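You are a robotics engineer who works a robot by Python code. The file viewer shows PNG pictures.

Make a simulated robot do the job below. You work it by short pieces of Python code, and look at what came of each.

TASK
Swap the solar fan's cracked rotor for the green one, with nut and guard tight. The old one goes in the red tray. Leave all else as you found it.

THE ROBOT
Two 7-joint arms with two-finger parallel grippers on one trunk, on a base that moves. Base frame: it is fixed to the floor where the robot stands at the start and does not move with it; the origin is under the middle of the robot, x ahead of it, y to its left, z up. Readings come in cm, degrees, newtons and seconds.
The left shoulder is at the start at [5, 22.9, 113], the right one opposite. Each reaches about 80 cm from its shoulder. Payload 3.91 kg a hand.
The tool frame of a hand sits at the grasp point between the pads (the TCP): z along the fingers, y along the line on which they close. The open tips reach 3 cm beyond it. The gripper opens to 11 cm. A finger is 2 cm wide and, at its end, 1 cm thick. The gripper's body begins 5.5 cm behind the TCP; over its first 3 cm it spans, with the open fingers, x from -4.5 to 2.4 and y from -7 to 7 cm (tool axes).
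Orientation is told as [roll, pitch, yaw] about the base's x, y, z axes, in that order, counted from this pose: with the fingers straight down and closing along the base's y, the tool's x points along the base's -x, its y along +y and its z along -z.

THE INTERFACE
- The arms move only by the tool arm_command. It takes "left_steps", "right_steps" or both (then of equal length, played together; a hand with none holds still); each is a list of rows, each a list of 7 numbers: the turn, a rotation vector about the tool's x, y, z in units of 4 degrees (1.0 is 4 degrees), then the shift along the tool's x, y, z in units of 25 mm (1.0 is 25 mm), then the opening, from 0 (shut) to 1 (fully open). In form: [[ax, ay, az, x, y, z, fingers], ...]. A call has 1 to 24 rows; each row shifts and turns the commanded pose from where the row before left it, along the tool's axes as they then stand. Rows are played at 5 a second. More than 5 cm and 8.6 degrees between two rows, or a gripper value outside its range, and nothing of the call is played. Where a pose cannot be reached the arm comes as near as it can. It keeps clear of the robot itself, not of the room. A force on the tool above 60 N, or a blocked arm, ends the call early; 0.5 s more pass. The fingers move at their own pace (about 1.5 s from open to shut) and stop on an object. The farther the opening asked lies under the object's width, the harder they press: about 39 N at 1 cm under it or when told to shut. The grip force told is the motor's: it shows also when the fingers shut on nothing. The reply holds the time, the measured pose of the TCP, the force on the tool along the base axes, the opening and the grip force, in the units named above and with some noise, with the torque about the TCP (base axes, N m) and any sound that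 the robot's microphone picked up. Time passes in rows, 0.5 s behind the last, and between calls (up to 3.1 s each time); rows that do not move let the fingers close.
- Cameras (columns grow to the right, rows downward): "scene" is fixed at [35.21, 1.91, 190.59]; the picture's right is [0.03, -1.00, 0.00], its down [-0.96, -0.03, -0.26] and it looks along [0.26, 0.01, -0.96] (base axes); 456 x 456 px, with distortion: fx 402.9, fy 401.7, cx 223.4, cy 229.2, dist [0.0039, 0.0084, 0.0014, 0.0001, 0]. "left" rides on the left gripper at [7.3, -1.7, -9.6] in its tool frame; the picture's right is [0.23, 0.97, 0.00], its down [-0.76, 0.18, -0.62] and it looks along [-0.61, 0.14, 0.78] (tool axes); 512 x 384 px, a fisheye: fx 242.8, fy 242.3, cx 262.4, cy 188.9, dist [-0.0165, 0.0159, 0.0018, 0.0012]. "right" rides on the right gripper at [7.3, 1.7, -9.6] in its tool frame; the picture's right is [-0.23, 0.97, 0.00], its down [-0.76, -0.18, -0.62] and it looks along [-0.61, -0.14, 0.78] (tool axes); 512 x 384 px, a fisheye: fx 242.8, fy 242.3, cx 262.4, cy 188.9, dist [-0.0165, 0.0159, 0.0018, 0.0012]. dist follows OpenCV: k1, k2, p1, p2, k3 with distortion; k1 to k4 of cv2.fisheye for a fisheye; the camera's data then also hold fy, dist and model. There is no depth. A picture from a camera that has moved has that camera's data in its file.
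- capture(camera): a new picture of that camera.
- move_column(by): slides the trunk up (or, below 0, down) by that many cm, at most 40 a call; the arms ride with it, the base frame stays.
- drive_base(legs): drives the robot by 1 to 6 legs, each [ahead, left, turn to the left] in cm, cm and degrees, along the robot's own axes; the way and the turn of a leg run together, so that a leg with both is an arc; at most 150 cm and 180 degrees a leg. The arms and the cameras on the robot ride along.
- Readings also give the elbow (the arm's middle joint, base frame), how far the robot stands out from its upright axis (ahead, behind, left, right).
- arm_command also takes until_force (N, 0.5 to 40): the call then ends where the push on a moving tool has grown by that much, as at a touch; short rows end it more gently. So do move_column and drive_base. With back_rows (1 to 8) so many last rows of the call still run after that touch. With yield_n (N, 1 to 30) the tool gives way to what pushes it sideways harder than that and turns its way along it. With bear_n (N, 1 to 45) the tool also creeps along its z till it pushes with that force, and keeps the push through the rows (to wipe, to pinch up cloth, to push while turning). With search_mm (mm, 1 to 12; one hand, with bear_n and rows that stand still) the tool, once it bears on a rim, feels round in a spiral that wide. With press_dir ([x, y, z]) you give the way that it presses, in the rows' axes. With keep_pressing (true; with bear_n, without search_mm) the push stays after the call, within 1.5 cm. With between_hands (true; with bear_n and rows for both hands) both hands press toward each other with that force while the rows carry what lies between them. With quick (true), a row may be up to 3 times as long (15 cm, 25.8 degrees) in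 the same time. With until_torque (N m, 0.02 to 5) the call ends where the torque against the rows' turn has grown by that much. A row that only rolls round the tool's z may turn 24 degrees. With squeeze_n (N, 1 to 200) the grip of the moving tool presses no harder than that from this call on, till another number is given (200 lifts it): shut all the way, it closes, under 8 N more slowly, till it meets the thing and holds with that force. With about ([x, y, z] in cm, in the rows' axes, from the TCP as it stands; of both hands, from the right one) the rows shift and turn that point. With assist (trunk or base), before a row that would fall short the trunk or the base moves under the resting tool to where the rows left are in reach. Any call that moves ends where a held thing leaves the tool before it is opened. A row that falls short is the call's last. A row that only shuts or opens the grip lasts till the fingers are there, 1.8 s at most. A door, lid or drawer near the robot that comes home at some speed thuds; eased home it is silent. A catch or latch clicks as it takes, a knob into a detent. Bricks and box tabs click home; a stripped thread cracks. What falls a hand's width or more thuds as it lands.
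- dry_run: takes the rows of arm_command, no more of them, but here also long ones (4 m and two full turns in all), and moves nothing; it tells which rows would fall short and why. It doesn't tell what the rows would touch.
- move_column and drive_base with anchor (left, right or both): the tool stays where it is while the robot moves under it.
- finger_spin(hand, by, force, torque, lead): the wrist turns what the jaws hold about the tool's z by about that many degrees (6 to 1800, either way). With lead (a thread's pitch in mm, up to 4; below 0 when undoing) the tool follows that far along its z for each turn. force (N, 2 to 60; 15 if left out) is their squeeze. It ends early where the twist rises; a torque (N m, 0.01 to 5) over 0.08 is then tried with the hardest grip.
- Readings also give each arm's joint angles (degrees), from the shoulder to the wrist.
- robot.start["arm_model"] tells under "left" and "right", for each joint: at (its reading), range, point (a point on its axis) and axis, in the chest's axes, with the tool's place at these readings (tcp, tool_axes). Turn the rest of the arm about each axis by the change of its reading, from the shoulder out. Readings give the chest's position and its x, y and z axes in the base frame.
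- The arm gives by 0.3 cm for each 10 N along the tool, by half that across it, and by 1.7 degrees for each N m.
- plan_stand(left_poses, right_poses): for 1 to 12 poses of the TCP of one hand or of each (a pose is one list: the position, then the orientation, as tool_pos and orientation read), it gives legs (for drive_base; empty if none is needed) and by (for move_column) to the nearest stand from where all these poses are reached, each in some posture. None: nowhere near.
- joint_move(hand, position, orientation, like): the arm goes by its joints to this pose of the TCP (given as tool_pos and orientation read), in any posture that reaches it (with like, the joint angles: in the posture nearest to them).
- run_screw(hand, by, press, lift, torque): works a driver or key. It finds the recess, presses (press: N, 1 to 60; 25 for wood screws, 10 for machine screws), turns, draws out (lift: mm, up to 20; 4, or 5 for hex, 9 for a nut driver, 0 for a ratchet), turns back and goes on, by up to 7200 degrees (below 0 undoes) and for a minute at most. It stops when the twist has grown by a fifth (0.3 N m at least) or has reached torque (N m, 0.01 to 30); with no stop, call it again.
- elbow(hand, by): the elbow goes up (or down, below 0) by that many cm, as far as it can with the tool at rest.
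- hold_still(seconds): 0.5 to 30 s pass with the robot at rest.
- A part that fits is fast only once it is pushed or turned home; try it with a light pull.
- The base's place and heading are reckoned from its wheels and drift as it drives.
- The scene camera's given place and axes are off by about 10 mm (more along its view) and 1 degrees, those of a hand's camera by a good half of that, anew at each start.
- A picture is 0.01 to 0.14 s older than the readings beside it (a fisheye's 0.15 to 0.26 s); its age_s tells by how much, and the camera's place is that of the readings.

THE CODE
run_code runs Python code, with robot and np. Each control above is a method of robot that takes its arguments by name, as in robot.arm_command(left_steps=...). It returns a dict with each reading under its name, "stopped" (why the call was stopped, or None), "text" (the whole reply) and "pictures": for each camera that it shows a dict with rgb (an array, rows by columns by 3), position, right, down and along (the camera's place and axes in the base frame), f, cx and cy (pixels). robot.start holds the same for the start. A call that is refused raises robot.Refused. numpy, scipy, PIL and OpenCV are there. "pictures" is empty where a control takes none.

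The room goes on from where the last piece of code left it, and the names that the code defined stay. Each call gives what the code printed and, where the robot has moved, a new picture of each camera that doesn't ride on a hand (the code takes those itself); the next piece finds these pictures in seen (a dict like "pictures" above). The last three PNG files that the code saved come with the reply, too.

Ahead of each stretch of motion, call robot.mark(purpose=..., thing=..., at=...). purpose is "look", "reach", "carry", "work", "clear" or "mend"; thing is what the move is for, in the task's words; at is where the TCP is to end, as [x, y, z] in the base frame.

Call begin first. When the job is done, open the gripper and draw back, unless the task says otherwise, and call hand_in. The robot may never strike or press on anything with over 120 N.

Request:
begin()

```text
The code runs in /workdir/runs/start0.
time: 0.0
left_tool_pos: [27.0, 36.5, 96.03]
left_orientation: [0.0, 0.0, 0.0]
left_wrist_force: [0.1, 0.1, -0.9]
left_torque: [-0.01, 0.03, -0.01]
left_grip_width: 10.99
left_gripper_force: 0.0
left_joint angles: [24.4, 109.8, -28.5, 137.2, 100.4, -75.0, 37.0]
left_elbow: [2.67, 52.48, 122.45]
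right_tool_pos: [28.51, 4.2, 102.92]
right_orientation: [0.1, 0.0, 0.0]
right_wrist_force: [0.4, -0.8, 0.4]
right_torque: [-0.01, -0.01, -0.01]
right_grip_width: 11.01
right_gripper_force: 0.0
right_joint angles: [90.5, 5.0, -73.4, 113.0, -82.9, 105.1, -71.0]
right_elbow: [36.02, -23.74, 113.66]
trunk travel left (down, up): [-35.0, 15.3]
robot x, y, heading: [0.05, -0.22, 0.0]
stands out: [41.8, 29.5, 59.5, 30.2]
chest position: [-0.11, -0.0, 113.01]
chest axes: [[1.0, 0.0, 0.0], [0.0, 1.0, 0.0], [0.0, 0.0, 1.0]]
at 0 s; pictures: scene
```

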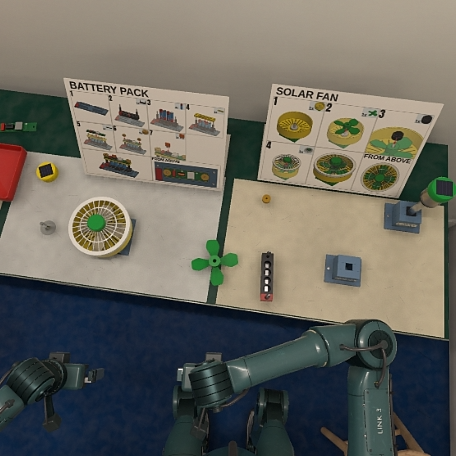

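```python
from PIL import Image
import cv2
print(robot.start.keys())
print(robot.start['arm_model'])
p=robot.start['pictures']['scene']
print({k:v for k,v in p.items() if k!='rgb'})
Image.fromarray(p['rgb']).resize((1368,1368),Image.LANCZOS).save('s.png')
for c in ['left','right']:
    r=robot.capture(camera=c)
    q=r['pictures'][c]
    print({k:v for k,v in q.items() if k!='rgb'})
    Image.fromarray(q['rgb']).resize((1024,768),Image.LANCZOS).save(c+'.png')
```

```text
dict_keys(['stopped', 'text', 'time', 'left_tool_pos', 'left_orientation', 'left_wrist_force', 'left_torque', 'left_grip_width', 'left_gripper_force', 'left_joint angles', 'left_elbow', 'right_tool_pos', 'right_orientation', 'right_wrist_force', 'right_torque', 'right_grip_width', 'right_gripper_force', 'right_joint angles', 'right_elbow', 'trunk travel left (down, up)', 'robot x, y, heading', 'stands out', 'chest position', 'chest axes', 'pictures', 'arm_model'])
{'left': {'at': [24.37, 109.75, -28.54, 137.25, 100.41, -75.04, 36.98], 'range': [[-66.0, 170.0], [-23.0, 147.0], [-147.0, 147.0], [2.0, 144.0], [-164.0, 164.0], [-115.0, 115.0], [-172.0, 172.0]], 'point': [[5.0, 16.46, 0.0], [5.0, 22.9, 0.0], [3.7, 31.65, 2.86], [2.65, 52.4, 9.45], [11.31, 48.33, 7.32], [27.05, 36.47, 2.06], [27.05, 36.47, -3.44]], 'axis': [[0.0, -1.0, 0.0], [0.9109, 0.0, 0.4127], [0.1395, -0.9412, -0.3078], [-0.0941, 0.2969, -0.9503], [-0.7716, 0.5815, 0.258], [-0.6018, -0.7987, 0.0002], [0.0, 0.0002, 1.0]], 'slides': [False, False, False, False, False, False, False], 'tcp': [27.05, 36.47, -16.94], 'tool_axes': [[-1.0, 0.0003, 0.0], [0.0003, 1.0, -0.0002], [0.0, -0.0002, -1.0]]}, 'right': {'at': [90.48, 5.03, -73.41, 113.0, -82.89, 105.08, -71.02], 'range': [[-66.0, 170.0], [-23.0, 147.0], [-147.0, 147.0], [2.0, 144.0], [-164.0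, 164.0], [-115.0, 115.0], [-172.0, 172.0]], 'point': [[5.0, -16.46, 0.0], [5.0, -22.9, 0.0], [14.26, -23.72, 0.08], [36.04, -23.71, 0.83], [34.92, -14.36, 3.57], [28.52, 4.27, 8.88], [28.52, 4.27, 3.38]], 'axis': [[0.0, -1.0, 0.0], [0.0084, 0.0, -1.0], [0.9961, -0.0877, 0.0083], [-0.033, -0.2844, 0.9581], [-0.3141, 0.913, 0.2602], [-0.9456, -0.3253, 0.0], [0.0, 0.0, -1.0]], 'slides': [False, False, False, False, False, False, False], 'tcp': [28.52, 4.27, -10.12], 'tool_axes': [[-1.0, -0.0001, 0.0], [-0.0001, 1.0, 0.0], [0.0, 0.0, -1.0]]}}
{'position': array([ 35.21,   1.91, 190.59]), 'right': array([ 0.0315, -0.9995,  0.    ]), 'down': array([-0.9641, -0.0304, -0.2638]), 'along': array([ 0.2636,  0.0083, -0.9646]), 'f': 402.9, 'cx': 223.4, 'cy': 229.2, 'fy': 401.7, 'dist': array([0.0039, 0.0084, 0.0014, 0.0001, 0.    ]), 'model': 'radial', 'age_s': 0.035}
{'position': array([ 19.7 ,  34.74, 105.44]), 'right': array([-0.2277,  0.9737,  0.0011]), 'down': array([0.7609, 0.1773, 0.6243]), 'along': array([ 0.6076,  0.1429, -0.7812]), 'f': 242.8, 'cx': 262.4, 'cy': 188.9, 'fy': 242.3, 'dist': array([-0.0165,  0.0159,  0.0018,  0.0012]), 'model': 'fisheye', 'age_s': 0.226}
{'position': array([ 21.21,   5.98, 112.36]), 'right': array([ 0.2283,  0.9736, -0.0017]), 'down': array([ 0.7617, -0.1775,  0.6232]), 'along': array([ 0.6064, -0.1436, -0.782 ]), 'f': 242.8, 'cx': 262.4, 'cy': 188.9, 'fy': 242.3, 'dist': array([-0.0165,  0.0159,  0.0018,  0.0012]), 'model': 'fisheye', 'age_s': 0.205}
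at 0 s; pictures: s.png, left.png, right.png
```

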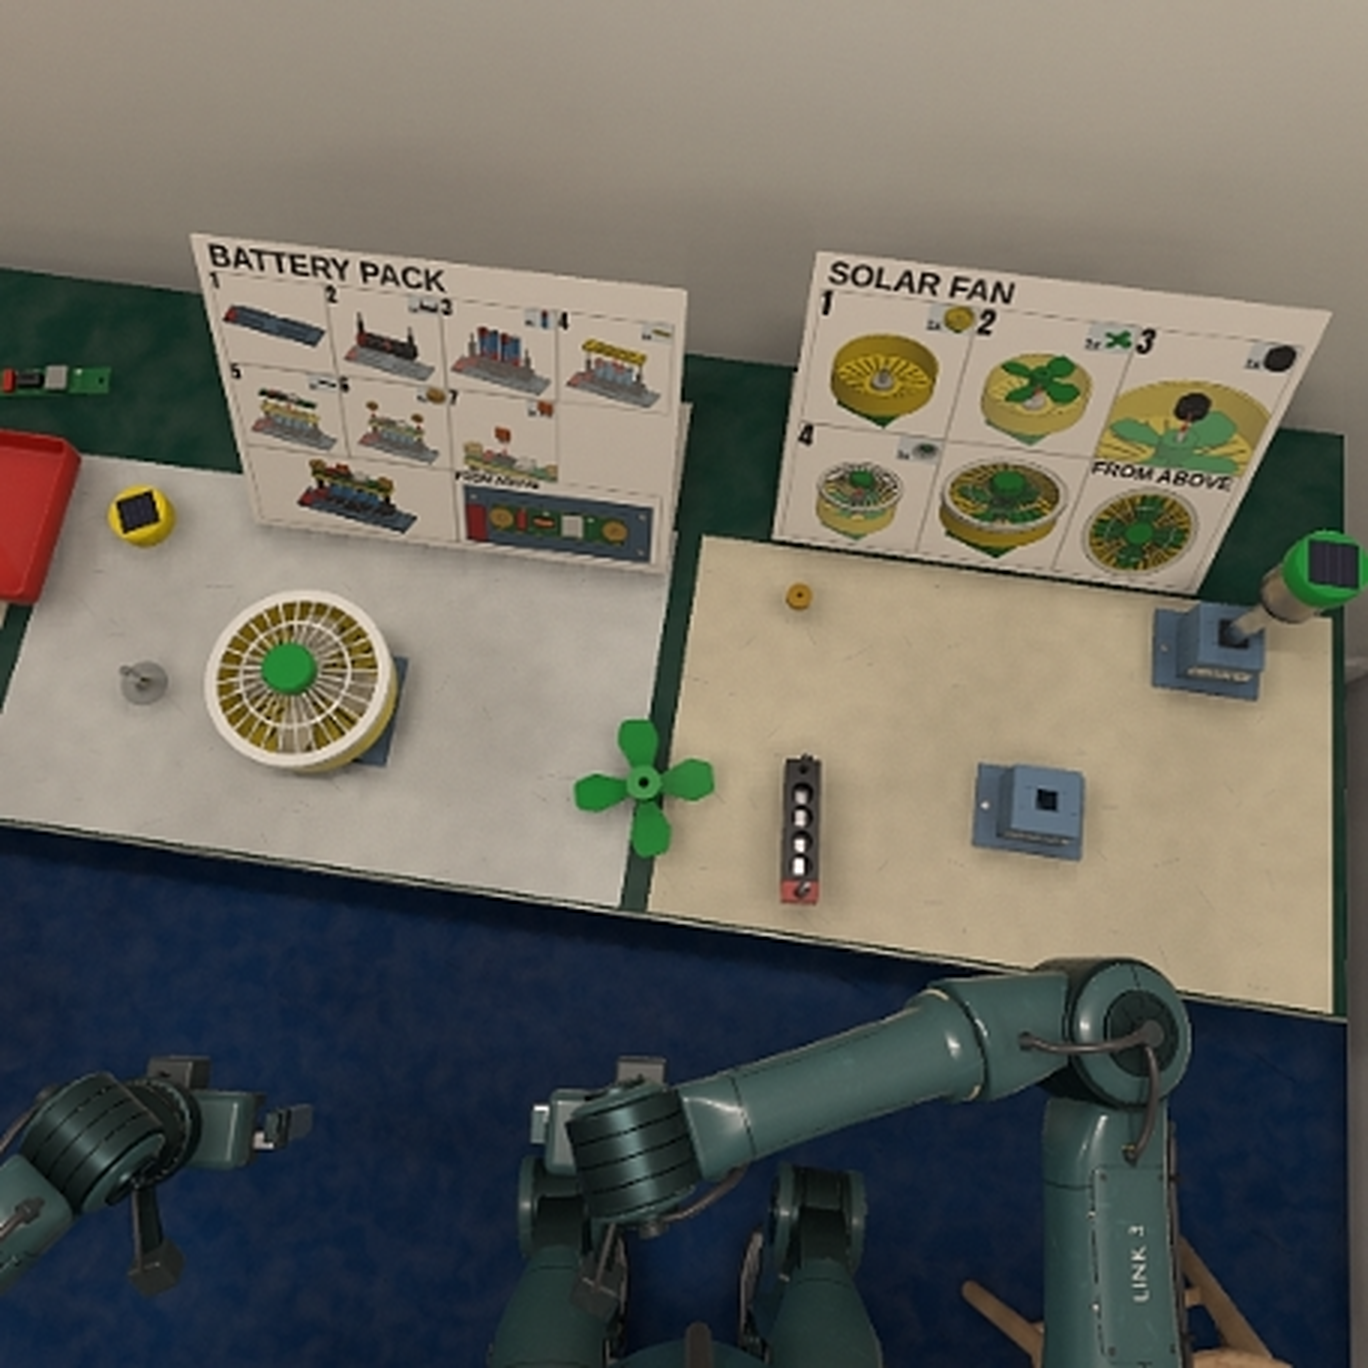

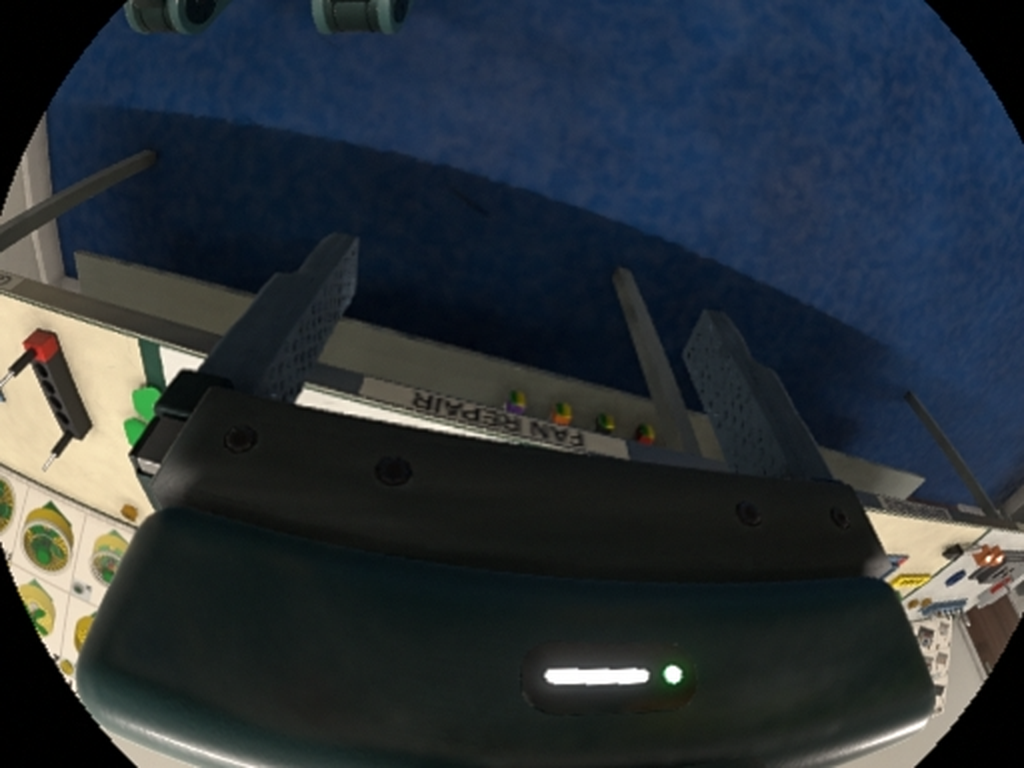

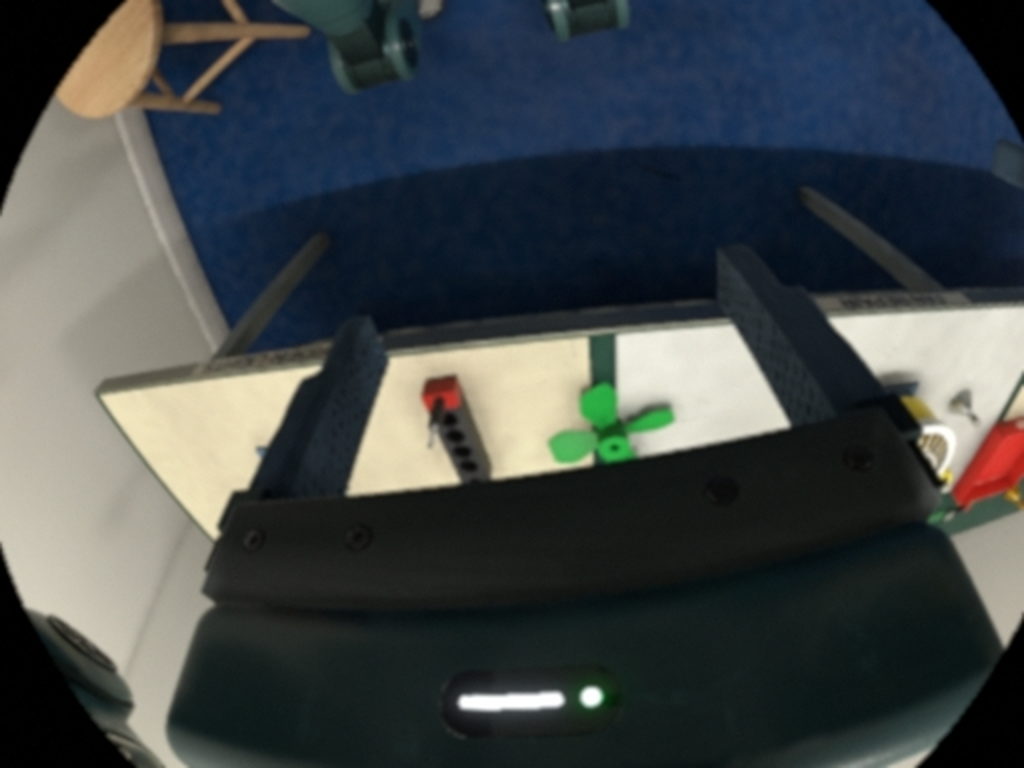

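```python
def avg(cam,n=10):
    ims=[]
    for i in range(n):
        q=robot.capture(camera=cam)['pictures'][cam]
        ims.append(q['rgb'].astype(np.float32))
    q=dict(q); q['rgb']=np.clip(np.mean(ims,0),0,255).round().astype(np.uint8); q['f32']=np.mean(ims,0)
    return q
def crop(q,box,s,name):
    im=Image.fromarray(q['rgb']).crop(box)
    im.resize((int(im.width*s),int(im.height*s)),Image.BICUBIC).save(name)
S0=avg('scene',12)
crop(S0,(250,75,450,205),7,'a.png')
crop(S0,(0,130,160,280),8,'b.png')
crop(S0,(170,180,300,310),8,'c.png')
```

```text
at 0 s; pictures: a.png, b.png, c.png
```

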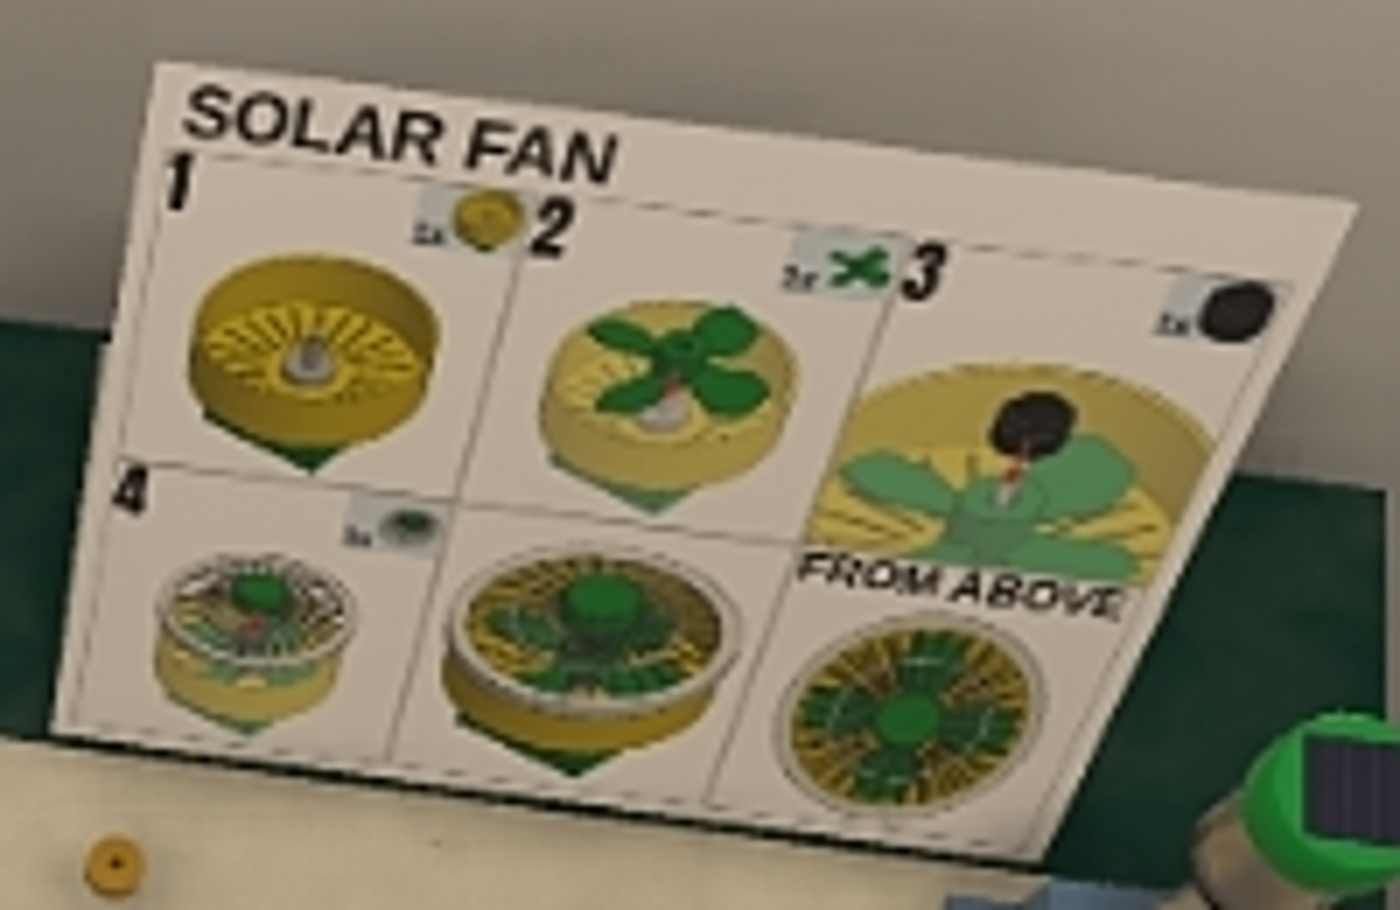

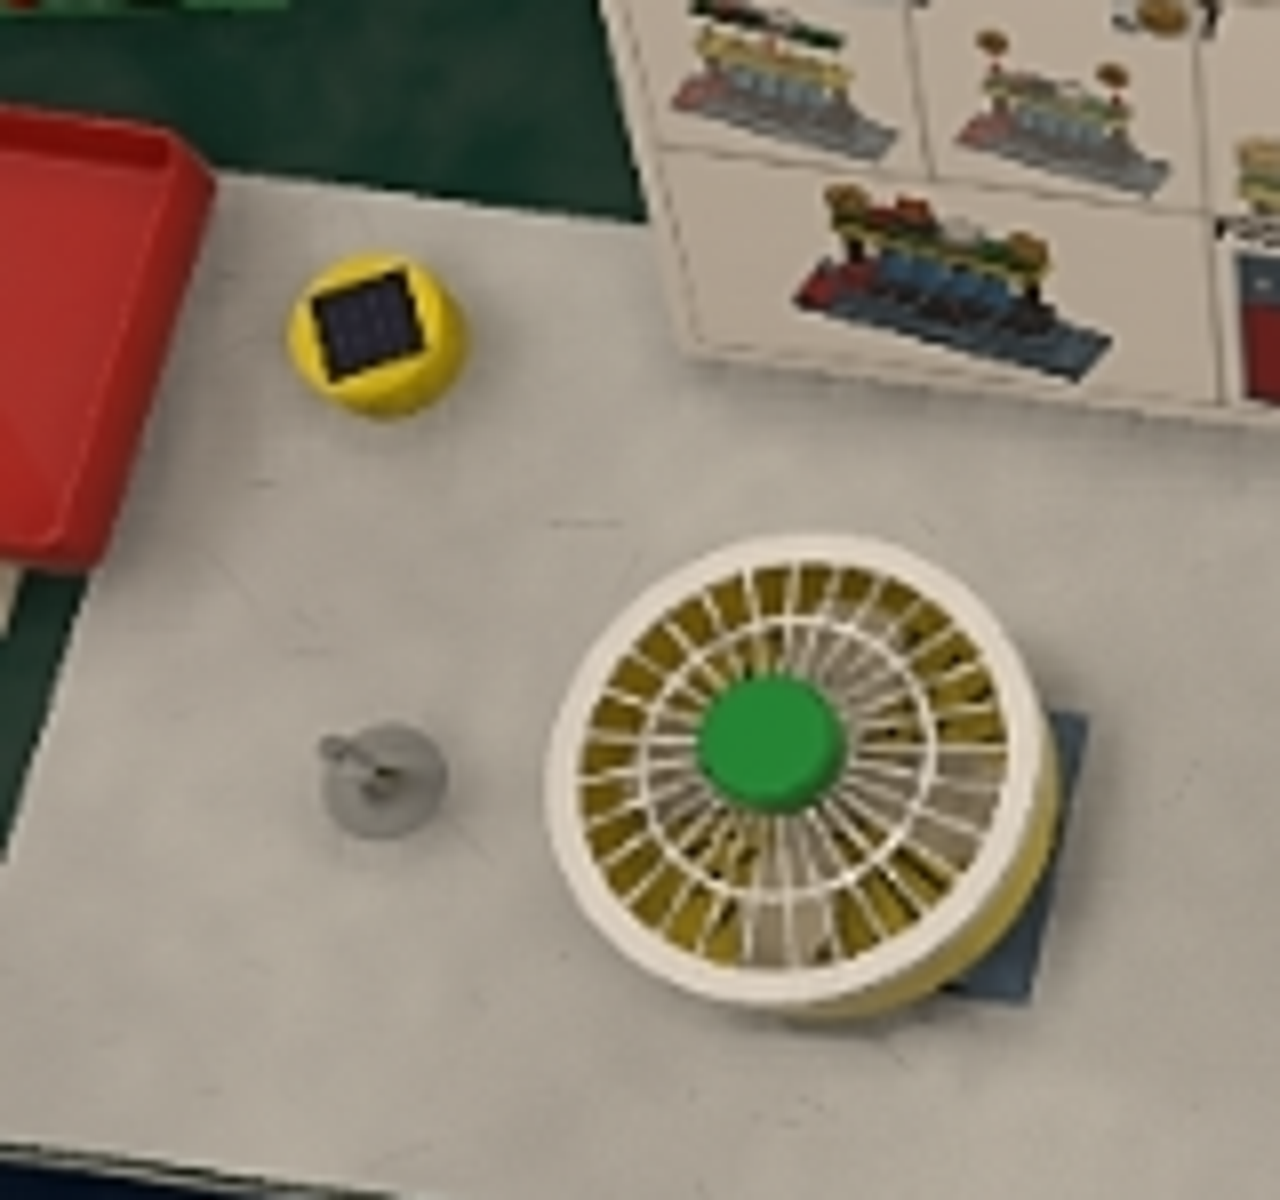

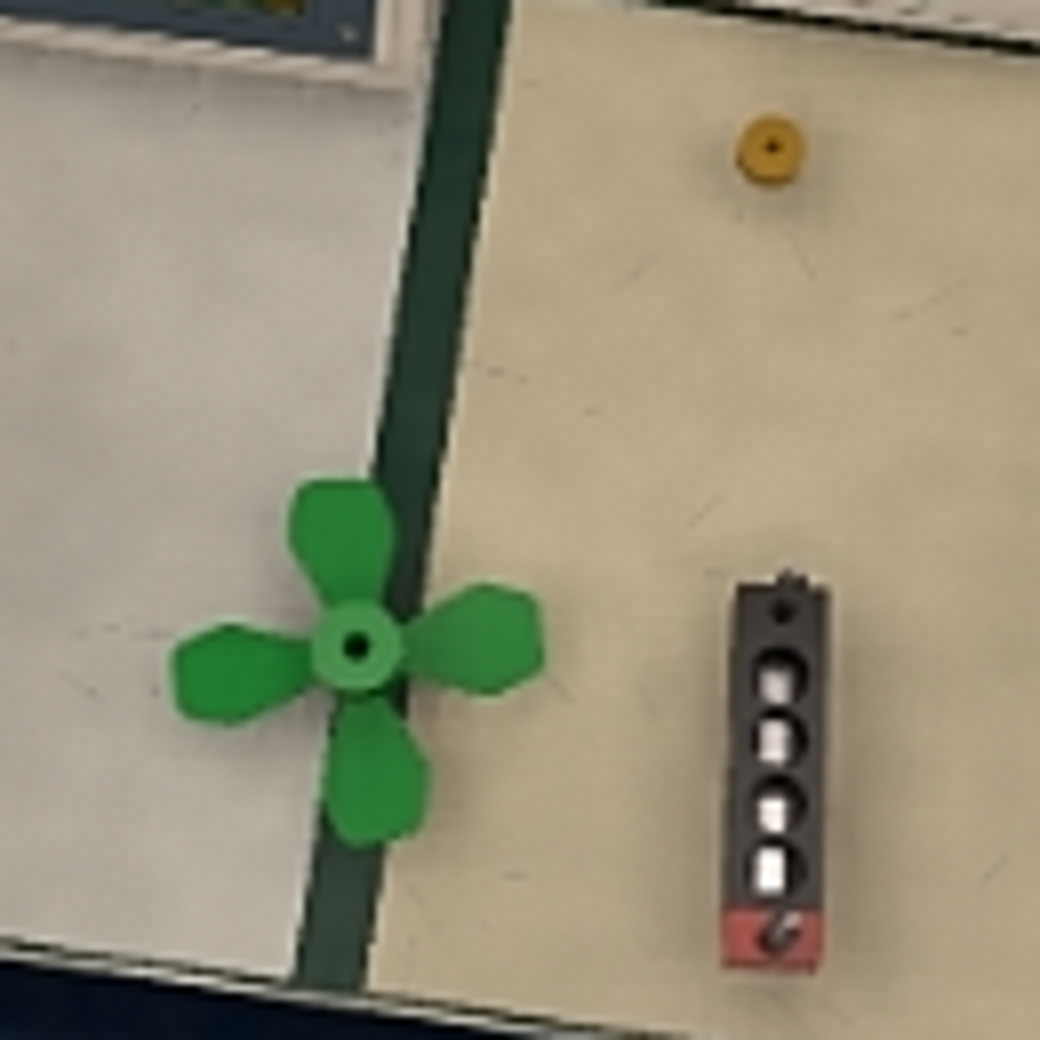

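```python
from scipy.spatial.transform import Rotation as Rot
def Kof(q): return np.array([[q['f'],0,q['cx']],[0,q['fy'],q['cy']],[0,0,1.]])
def Rof(q): return np.array([q['right'],q['down'],q['along']]).T
def ray(q,u,v):
    pts=np.array([[[u,v]]],float)
    if q['model']=='fisheye':
        x=(u-q['cx'])/q['f']; y=(v-q['cy'])/q['fy']; td=np.hypot(x,y); th=td; k=q['dist']
        for i in range(30):
            th=th-(th*(1+k[0]*th**2+k[1]*th**4+k[2]*th**6+k[3]*th**8)-td)/(1+3*k[0]*th**2+5*k[1]*th**4+7*k[2]*th**6+9*k[3]*th**8)
        d=np.array([x/td*np.sin(th),y/td*np.sin(th),np.cos(th)])
    else:
        n=cv2.undistortPoints(pts,Kof(q),np.array(q['dist'],float))[0,0]; d=np.array([n[0],n[1],1.])
    d=Rof(q)@d
    return np.array(q['position'],float),d/np.linalg.norm(d)
def proj(q,P):
    P=np.atleast_2d(np.array(P,float)); c=(P-q['position'])@Rof(q)
    if q['model']=='fisheye':
        r=np.hypot(c[:,0],c[:,1]); th=np.arctan2(r,c[:,2]); k=q['dist']
        td=th*(1+k[0]*th**2+k[1]*th**4+k[2]*th**6+k[3]*th**8)
        return np.c_[q['cx']+q['f']*td*c[:,0]/r,q['cy']+q['fy']*td*c[:,1]/r]
    return cv2.projectPoints(c,np.zeros(3),np.zeros(3),Kof(q),np.array(q['dist'],float))[0][:,0]
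def atz(q,u,v,z):
    o,d=ray(q,u,v); return o+d*(z-o[2])/d[2]
def tri(*rs):
    A=np.zeros((3,3));b=np.zeros(3)
    for o,d in rs:
        M=np.eye(3)-np.outer(d,d);A+=M;b+=M@o
    P=np.linalg.solve(A,b)
    return P,[float(np.linalg.norm(np.cross(P-o,d))) for o,d in rs]
np.set_printoptions(precision=2,suppress=True)
R0=avg('right',8);L0=avg('left',8)
print('hub',tri(ray(S0,214.0,260.3),ray(R0,306.7,223.5)))
print('mat corner white',tri(ray(S0,206,301.5),ray(R0,307,167)))
print('mat corner beige',tri(ray(S0,215,303),ray(R0,294.5,168.5)))
print('brass nut',tri(ray(S0,266,198),ray(L0,64,256)))
print('peg base',tri(ray(S0,47.5,227),ray(R0,480,201)))
crop(R0,(256,120,512,290),5,'a.png')
crop(L0,(0,110,256,340),5,'b.png')
crop(L0,(380,210,512,360),7,'c.png')
```

```text
hub (array([56.28,  5.85, 80.4 ]), [0.6665178349865977, 0.666517834986597])
mat corner white (array([45.11,  7.63, 77.72]), [0.5887115831257583, 0.5887115831257581])
mat corner beige (array([44.81,  5.28, 77.86]), [0.7522521502565578, 0.7522521502565577])
brass nut (array([76.31, -9.  , 78.16]), [0.5623065372876094, 0.5623065372876049])
peg base (array([64.53, 53.98, 78.67]), [0.5470103157116001, 0.5470103157116065])
at 0 s; pictures: a.png, b.png, c.png
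```

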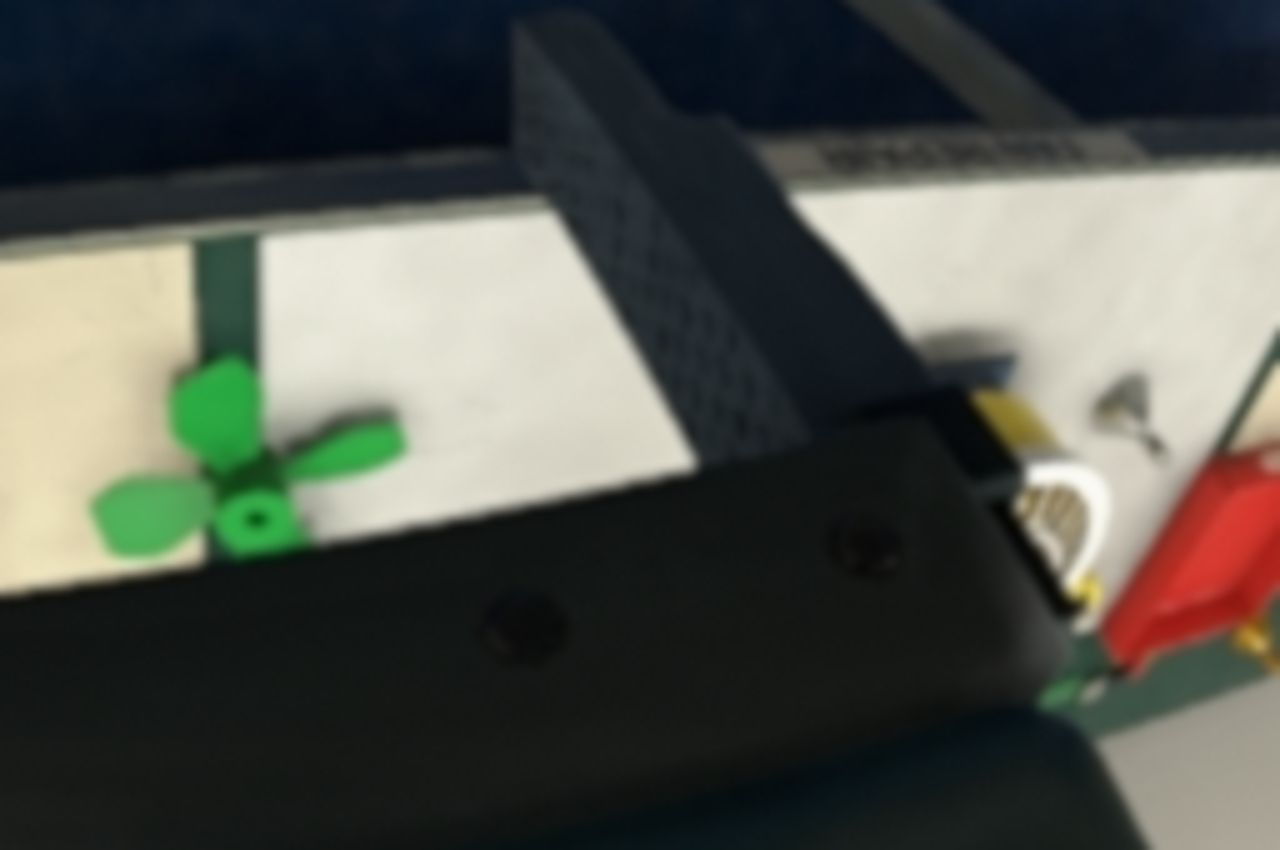

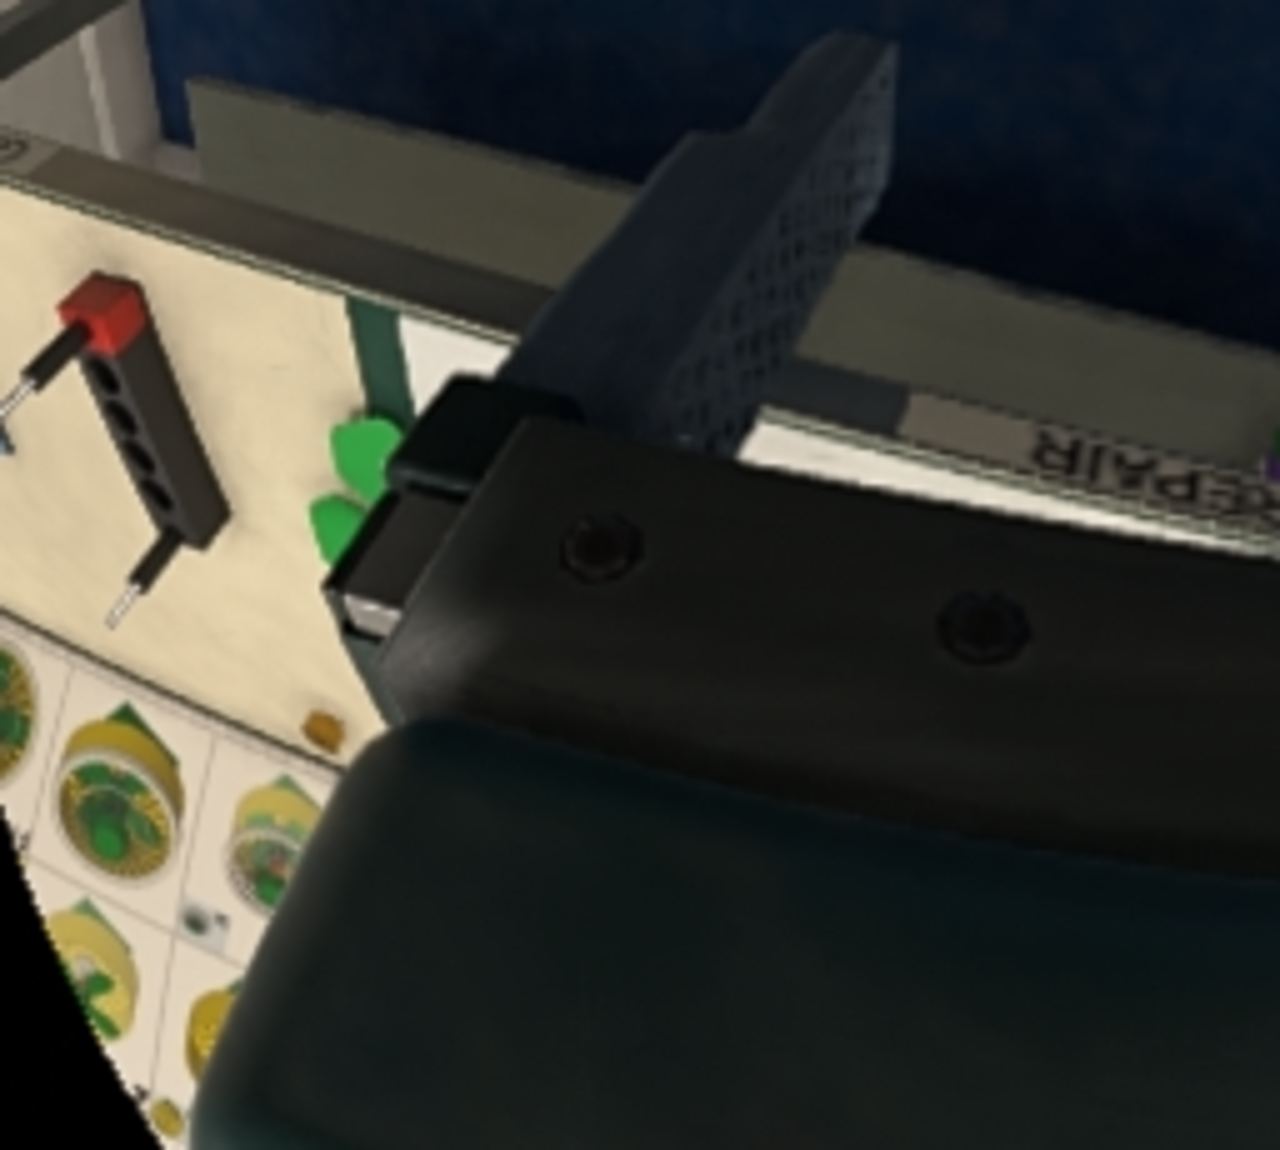

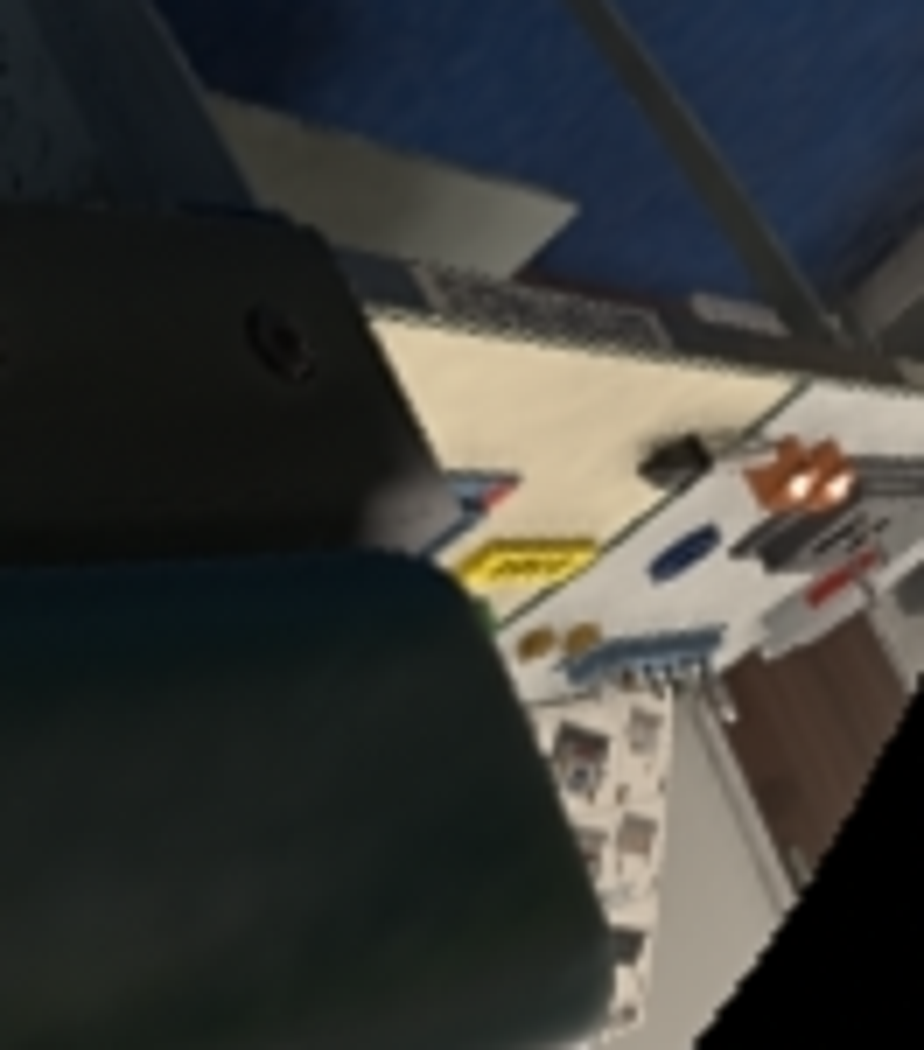

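```python
for z in (84,86,88,90):
    print(z,'ring c',atz(S0,98.6,225.7,z),'ring dia',np.linalg.norm(atz(S0,67.5,226,z)-atz(S0,129.7,224,z)),'knob',atz(S0,95.2,221.8,z+3),np.linalg.norm(atz(S0,86.7,222,z+3)-atz(S0,103.8,222,z+3)))
print('ring right cam', [ray(R0,*p) for p in [(478,222)]])
print('fixture corners',atz(S0,135.7,219,78),atz(S0,128,254.5,78))
print('fixture corner R0',atz(R0,459,191.5,78))
print('tray',atz(S0,26,152.5,77.5),atz(S0,12,200,77.5),atz(S0,21,146,81),atz(S0,7,197,81))
print('peg',atz(S0,47.5,227,77.7),tri(ray(S0,41.3,223),ray(R0,488.5,210)))
print('solar cap',atz(S0,47,172.5,77.7))
print('card1',atz(S0,85,174,77.5),atz(S0,222,191,77.5))
print('edge',atz(S0,0,275,77.5),atz(S0,210,305,77.5),atz(S0,448,340,77.5))
print('rotor',atz(S0,214,260.3,80.4),[atz(S0,*p,79) for p in [(212,239.5),(237.5,259),(216,285),(191,264)]])
print('hub dia',np.linalg.norm(atz(S0,208.4,260.3,80.4)-atz(S0,219.7,260.3,80.4)))
for z in (95,100,105): print('card top',atz(S0,63.5,78,z),atz(S0,228,96,z))
```

```text
84 ring c [64.27 37.14 84.  ] ring dia 17.04861688320466 knob [64.51 37.18 87.  ] 4.574581979993069
86 ring c [63.73 36.48 86.  ] ring dia 16.72872539463717 knob [63.95 36.5  89.  ] 4.486261061371715
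88 ring c [63.18 35.82 88.  ] ring dia 16.408833906069667 knob [63.38 35.82 91.  ] 4.397940142750359
90 ring c [62.64 35.16 90.  ] ring dia 16.08894241750218 knob [62.82 35.14 93.  ] 4.309619224129005
ring right cam [(array([ 21.21,   5.98, 112.36]), array([ 0.64,  0.64, -0.41]))]
fixture corners [68.27 28.55 78.  ] [57.65 29.79 78.  ]
fixture corner R0 [59.25 45.06 78.  ]
tray [88.71 64.17 77.5 ] [73.19 65.82 77.5 ] [89.12 64.07 81.  ] [72.88 65.43 81.  ]
peg [65.15 54.01 77.7 ] (array([64.59, 54.29, 82.31]), [0.6664002841764947, 0.6664002841764833])
solar cap [82.21 56.68 77.7 ]
card1 [82.16 45.25 77.5 ] [77.97  3.68 77.5 ]
edge [50.78 65.34 77.5 ] [44.22  5.9  77.5 ] [ 37.03 -58.64  77.5 ]
rotor [56.27  5.18 80.4 ] [array([62.55,  6.02, 79.  ]), array([57.12, -1.37, 79.  ]), array([49.61,  4.41, 79.  ]), array([55.28, 11.63, 79.  ])]
hub dia 3.13672904135385
card top [103.05  47.88  95.  ] [98.85  2.67 95.  ]
card top [ 99.5   45.48 100.  ] [ 95.52   2.63 100.  ]
card top [ 95.96  43.07 105.  ] [ 92.19   2.59 105.  ]
at 0 s; pictures: none, as the robot has not moved
```

```python
print('leg foot',atz(L0,310,135,0),atz(R0,402,95,0))
print('leg foot2',atz(L0,77,79,0),atz(R0,162,119,0))
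print('knee R',tri(ray(S0,273,389),ray(R0,188,43)),'knee L',tri(ray(S0,186,386),ray(R0,295,17)))
print('knee R',tri(ray(S0,273,389),ray(L0,85,17)),'knee L',tri(ray(S0,186,386),ray(L0,179,16)))
for z in (15,25,35): print('shelf',atz(L0,38,126,z),atz(L0,462,240,z))
r=robot.plan_stand(left_poses=[[63.5,36.3,86,0,0,0],[81.5,74,83,0,0,0],[56.3,5.5,82,0,0,-45],[63.5,36.3,98,0,0,0]],right_poses=[[63.5,36.3,90,0,0,0],[63.5,36.3,100,0,0,0]])
print(r['text'])
r=robot.plan_stand(left_poses=[[63.5,36.3,86,0,0,0],[81.5,74,83,0,0,0],[63.5,36.3,98,0,0,0]],right_poses=[[56.3,5.5,82,0,0,45],[63.5,36.3,86,0,0,0],[63.5,36.3,100,0,0,0]])
print(r['text'])
```

```text
leg foot [63.84 68.87  0.  ] [63.97 70.2  -0.  ]
leg foot2 [ 52.85 -55.09   0.  ] [ 51.21 -54.82   0.  ]
knee R (array([ 19.51, -15.55,  41.77]), [0.3458805627853852, 0.345880562785392]) knee L (array([20.43, 13.46, 53.59]), [0.1287708126163624, 0.12877081261636567])
knee R (array([ 19.86, -15.5 ,  42.56]), [0.578066726895383, 0.5780667268953765]) knee L (array([19.8 , 14.23, 44.03]), [0.35477464086029803, 0.3547746408602942])
shelf [ 75.08 -76.85  15.  ] [105.44 225.01  15.  ]
shelf [ 68.96 -64.51  25.  ] [ 95.96 203.97  25.  ]
shelf [ 62.84 -52.17  35.  ] [ 86.48 182.93  35.  ]
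legs: [[30.0, 22.5, 0.0]]
by: 0.0
legs: [[30.0, 30.0, 0.0], [0.0, 0.0, -15.0]]
by: -10.0
at 0 s; pictures: scene
```

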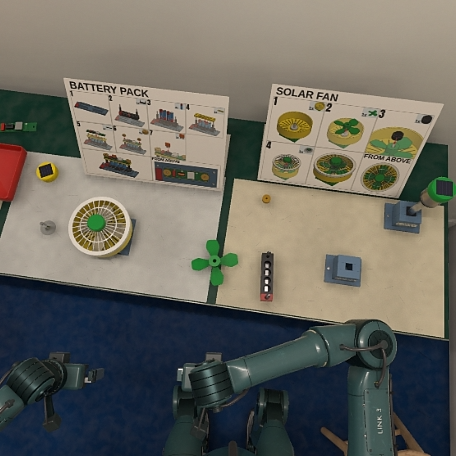

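```python
from scipy.optimize import least_squares
AM=robot.start['arm_model']
R_DOWN=np.diag([-1.,1,-1])
def ori2R(o): return Rot.from_euler('xyz',o,degrees=True).as_matrix()@R_DOWN
def R2ori(R): return Rot.from_matrix(R@R_DOWN.T).as_euler('xyz',degrees=True)
def rodr(a,t):
    K=np.array([[0,-a[2],a[1]],[a[2],0,-a[0]],[-a[1],a[0],0]]);return np.eye(3)+np.sin(t)*K+(1-np.cos(t))*K@K
def fk(h,q):
    m=AM[h];R=np.eye(3);t=np.zeros(3);pts=[]
    for i in range(7):
        a=np.array(m['axis'][i]);a=a/np.linalg.norm(a);p=np.array(m['point'][i])
        pts.append(R@p+t)
        Ri=rodr(a,np.radians(q[i]-m['at'][i]));t=t+R@(p-Ri@p);R=R@Ri
    return R@np.array(m['tcp'])+t,R@np.array(m['tool_axes']).T,pts
def ik(h,P,o,base,cz=113,q0=None):
    Rb=Rot.from_euler('z',base[2],degrees=True).as_matrix()
    Pc=Rb.T@(np.array(P,float)-[base[0],base[1],cz]);Rc=Rb.T@ori2R(o)
    rg=np.array(AM[h]['range']);q0=np.array(AM[h]['at'] if q0 is None else q0,float)
    def f(q):
        p,R,_=fk(h,q);return np.r_[p-Pc,20*Rot.from_matrix(R@Rc.T).as_rotvec(),0.002*(q-q0)]
    s=least_squares(f,np.clip(q0,rg[:,0]+4,rg[:,1]-4),bounds=(rg[:,0]+3,rg[:,1]-3))
    return s.x.round(0),round(float(np.linalg.norm(s.fun[:6])),2),(Rb@fk(h,s.x)[2][3]+[base[0],base[1],cz]).round(0)
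for base,cz in [((22,29,-10),113),((24,29,-8),113),((24,29,-8),108)]:
    print(base,cz)
    for h,P,o in [('left',[63.5,36.3,86],[0,0,0]),('left',[63.5,36.3,86],[0,0,-45]),('left',[81,74,83],[0,0,0]),('left',[56.3,5.5,82],[0,0,-45]),('right',[63.5,36.3,90],[0,0,30]),('right',[50,-10,100],[0,0,30])]:
        print(h,P,o,*ik(h,P,o,base,cz))
```

```text
(22, 29, -10) 113
left [63.5, 36.3, 86] [0, 0, 0] [-63. 144.  43. 119.  96. -50.  82.] 2.65 [ 57.  63. 123.]
left [63.5, 36.3, 86] [0, 0, -45] [-63. 144.  43. 119.  96. -50.  37.] 2.65 [ 57.  63. 123.]
left [81, 74, 83] [0, 0, 0] [ 57.  57. -51.  53.  70. -87.   1.] 0.0 [ 51.  73. 104.]
left [56.3, 5.5, 82] [0, 0, -45] [-63. 144.  53. 130.  90. -29.  54.] 26.53 [ 57.  63. 124.]
right [63.5, 36.3, 90] [0, 0, 30] [  83.  -10.  -90.   74.  -97.   90. -135.] 0.0 [ 54.   8. 109.]
right [50, -10, 100] [0, 0, 30] [  54.   73.  -36.  126.  -88.  112. -169.] 1.21 [ 27. -25. 108.]
(24, 29, -8) 113
left [63.5, 36.3, 86] [0, 0, 0] [-63. 144.  45. 122.  95. -49.  84.] 3.33 [ 58.  65. 123.]
left [63.5, 36.3, 86] [0, 0, -45] [-63. 144.  45. 122.  95. -49.  39.] 3.33 [ 58.  65. 123.]
left [81, 74, 83] [0, 0, 0] [ 55.  57. -51.  59.  70. -88.   3.] 0.0 [ 51.  74. 104.]
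left [56.3, 5.5, 82] [0, 0, -45] [ 61. -19. -81.  68.  57. -96.  46.] 0.0 [55. 35. 99.]
right [63.5, 36.3, 90] [0, 0, 30] [  83.   -7.  -90.   82.  -97.   90. -130.] 0.0 [ 57.   7. 109.]
right [50, -10, 100] [0, 0, 30] [  34.   78.  -16.  131.  -86.  112. -169.] 1.09 [ 27. -25. 108.]
(24, 29, -8) 108
left [63.5, 36.3, 86] [0, 0, 0] [-63. 144.  54. 121. 100. -60.  83.] 1.33 [ 58.  64. 119.]
left [63.5, 36.3, 86] [0, 0, -45] [-63. 144.  54. 121. 100. -60.  38.] 1.33 [ 58.  64. 119.]
left [81, 74, 83] [0, 0, 0] [ 59.  59. -49.  62.  70. -94.   4.] 0.0 [ 51.  74. 100.]
left [56.3, 5.5, 82] [0, 0, -45] [-63. 144.  59. 131.  94. -32.  54.] 25.55 [ 58.  64. 119.]
right [63.5, 36.3, 90] [0, 0, 30] [  87.   -7.  -85.   82.  -94.   95. -129.] 0.0 [ 57.   7. 106.]
right [50, -10, 100] [0, 0, 30] [  71.   82.  -46.  128.  -76.  112. -169.] 0.82 [ 27. -25. 107.]
at 0 s; pictures: none, as the robot has not moved
```

```python
seedL=[70,30,-70,90,80,-90,30];seedR=[80,10,-80,90,-90,90,-60]
for base,cz in [((22,29,-10),113),((24,28,-8),113),((24,28,-8),108)]:
    print(base,cz)
    for h,P,o in [('left',[63.5,36.3,86],[0,0,0]),('left',[63.5,36.3,86],[0,0,-45]),('left',[81,74,83],[0,0,0]),('left',[56.3,5.5,82],[0,0,-45]),('right',[63.5,36.3,90],[0,0,0]),('right',[63.5,36.3,90],[0,0,-45]),('right',[55,-15,100],[0,0,-30])]:
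        print(h,P,o,*ik(h,P,o,base,cz,seedL if h=='left' else seedR))
```

```text
(22, 29, -10) 113
left [63.5, 36.3, 86] [0, 0, 0] [ 62.  41. -72. 114.  70. -97.  79.] 0.0 [ 56.  65. 102.]
left [63.5, 36.3, 86] [0, 0, -45] [ 66.  41. -77. 114.  72. -94.  35.] 0.0 [ 56.  65. 103.]
left [81, 74, 83] [0, 0, 0] [ 65.  59. -69.  53.  80. -82.   2.] 0.0 [ 51.  73. 106.]
left [56.3, 5.5, 82] [0, 0, -45] [ 67. -16. -86.  67.  66. -90.  47.] 0.0 [ 56.  36. 102.]
right [63.5, 36.3, 90] [0, 0, 0] [  83.  -10.  -90.   74.  -97.   90. -105.] 0.0 [ 54.   8. 109.]
right [63.5, 36.3, 90] [0, 0, -45] [ 82. -10. -89.  74. -98.  91. -60.] 0.0 [ 54.   8. 109.]
right [55, -15, 100] [0, 0, -30] [  85.   75.  -73.  109.  -87.  102. -126.] 0.0 [ 27. -25. 113.]
(24, 28, -8) 113
left [63.5, 36.3, 86] [0, 0, 0] [ 61.  40. -73. 117.  70. -98.  80.] 0.0 [ 57.  65. 102.]
left [63.5, 36.3, 86] [0, 0, -45] [ 65.  41. -77. 117.  72. -95.  36.] 0.0 [ 57.  66. 103.]
left [81, 74, 83] [0, 0, 0] [ 65.  60. -69.  57.  80. -82.   3.] 0.0 [ 51.  74. 106.]
left [56.3, 5.5, 82] [0, 0, -45] [ 66. -17. -87.  71.  65. -91.  50.] 0.0 [ 57.  36. 101.]
right [63.5, 36.3, 90] [0, 0, 0] [  83.   -9.  -90.   80.  -97.   90. -100.] 0.0 [ 57.   7. 109.]
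right [63.5, 36.3, 90] [0, 0, -45] [ 82.  -9. -89.  80. -98.  91. -55.] 0.0 [ 56.   7. 109.]
right [55, -15, 100] [0, 0, -30] [  85.   82.  -73.  116.  -85.  101. -123.] 0.0 [ 28. -26. 113.]
(24, 28, -8) 108
left [63.5, 36.3, 86] [0, 0, 0] [  68.   40.  -71.  119.   77. -102.   83.] 0.0 [58. 65. 99.]
left [63.5, 36.3, 86] [0, 0, -45] [  70.   41.  -74.  119.   79. -100.   38.] 0.0 [ 58.  65. 100.]
left [81, 74, 83] [0, 0, 0] [ 69.  62. -68.  60.  80. -89.   4.] 0.0 [ 51.  74. 103.]
left [56.3, 5.5, 82] [0, 0, -45] [ 71. -17. -84.  74.  70. -95.  52.] 0.0 [58. 35. 99.]
right [63.5, 36.3, 90] [0, 0, 0] [ 87.  -9. -85.  80. -94.  95. -99.] 0.0 [ 57.   7. 107.]
right [63.5, 36.3, 90] [0, 0, -45] [ 87.  -9. -85.  80. -94.  95. -54.] 0.0 [ 57.   7. 106.]
right [55, -15, 100] [0, 0, -30] [  89.   79.  -68.  113.  -81.  110. -122.] 0.0 [ 29. -26. 109.]
at 0 s; pictures: none, as the robot has not moved
```

```python
robot.mark(purpose='reach',thing='solar fan guard',at=[51.8,27.2,102.9])
r=robot.drive_base(legs=[[20.5,30.0,-10]])
print(r['text'])
ST=r
S1=avg('scene',8);R1=avg('right',6);L1=avg('left',6)
print({k:v for k,v in S1.items() if k not in('rgb','f32')})
crop(S1,(0,0,456,456),2.5,'a.png');crop(L1,(0,0,512,384),2,'b.png');crop(R1,(0,0,512,384),2,'c.png')
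```

```text
time: 3.3
left_tool_pos: [56.1, 59.47, 96.04]
left_orientation: [0.0, 0.0, -10.3]
left_wrist_force: [-0.2, -0.6, -0.4]
left_torque: [0.04, 0.03, -0.01]
left_grip_width: 10.99
left_gripper_force: 0.1
left_joint angles: [24.4, 109.8, -28.5, 137.2, 100.4, -75.0, 37.0]
left_elbow: [35.31, 79.39, 122.36]
right_tool_pos: [51.76, 27.61, 102.87]
right_orientation: [0.0, 0.1, -10.4]
right_wrist_force: [0.5, 0.0, -0.1]
right_torque: [-0.03, 0.02, -0.05]
right_grip_width: 11.01
right_gripper_force: 0.0
right_joint angles: [90.5, 5.0, -73.4, 113.0, -82.9, 105.1, -71.0]
right_elbow: [54.23, -1.19, 113.6]
trunk travel left (down, up): [-35.0, 15.3]
robot x, y, heading: [23.03, 28.84, -10.4]
stands out: [41.7, 29.5, 59.5, 30.2]
chest position: [22.79, 28.72, 112.87]
chest axes: [[0.9835, -0.1808, 0.0003], [0.1808, 0.9835, 0.0004], [-0.0003, -0.0004, 1.0]]
{'position': array([ 35.21,   1.91, 190.59]), 'right': array([ 0.03, -1.  ,  0.  ]), 'down': array([-0.96, -0.03, -0.26]), 'along': array([ 0.26,  0.01, -0.96]), 'f': 402.9, 'cx': 223.4, 'cy': 229.2, 'fy': 401.7, 'dist': array([0.  , 0.01, 0.  , 0.  , 0.  ]), 'model': 'radial', 'age_s': 0.049}
at 3 s; pictures: scene, a.png, b.png, c.png
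```

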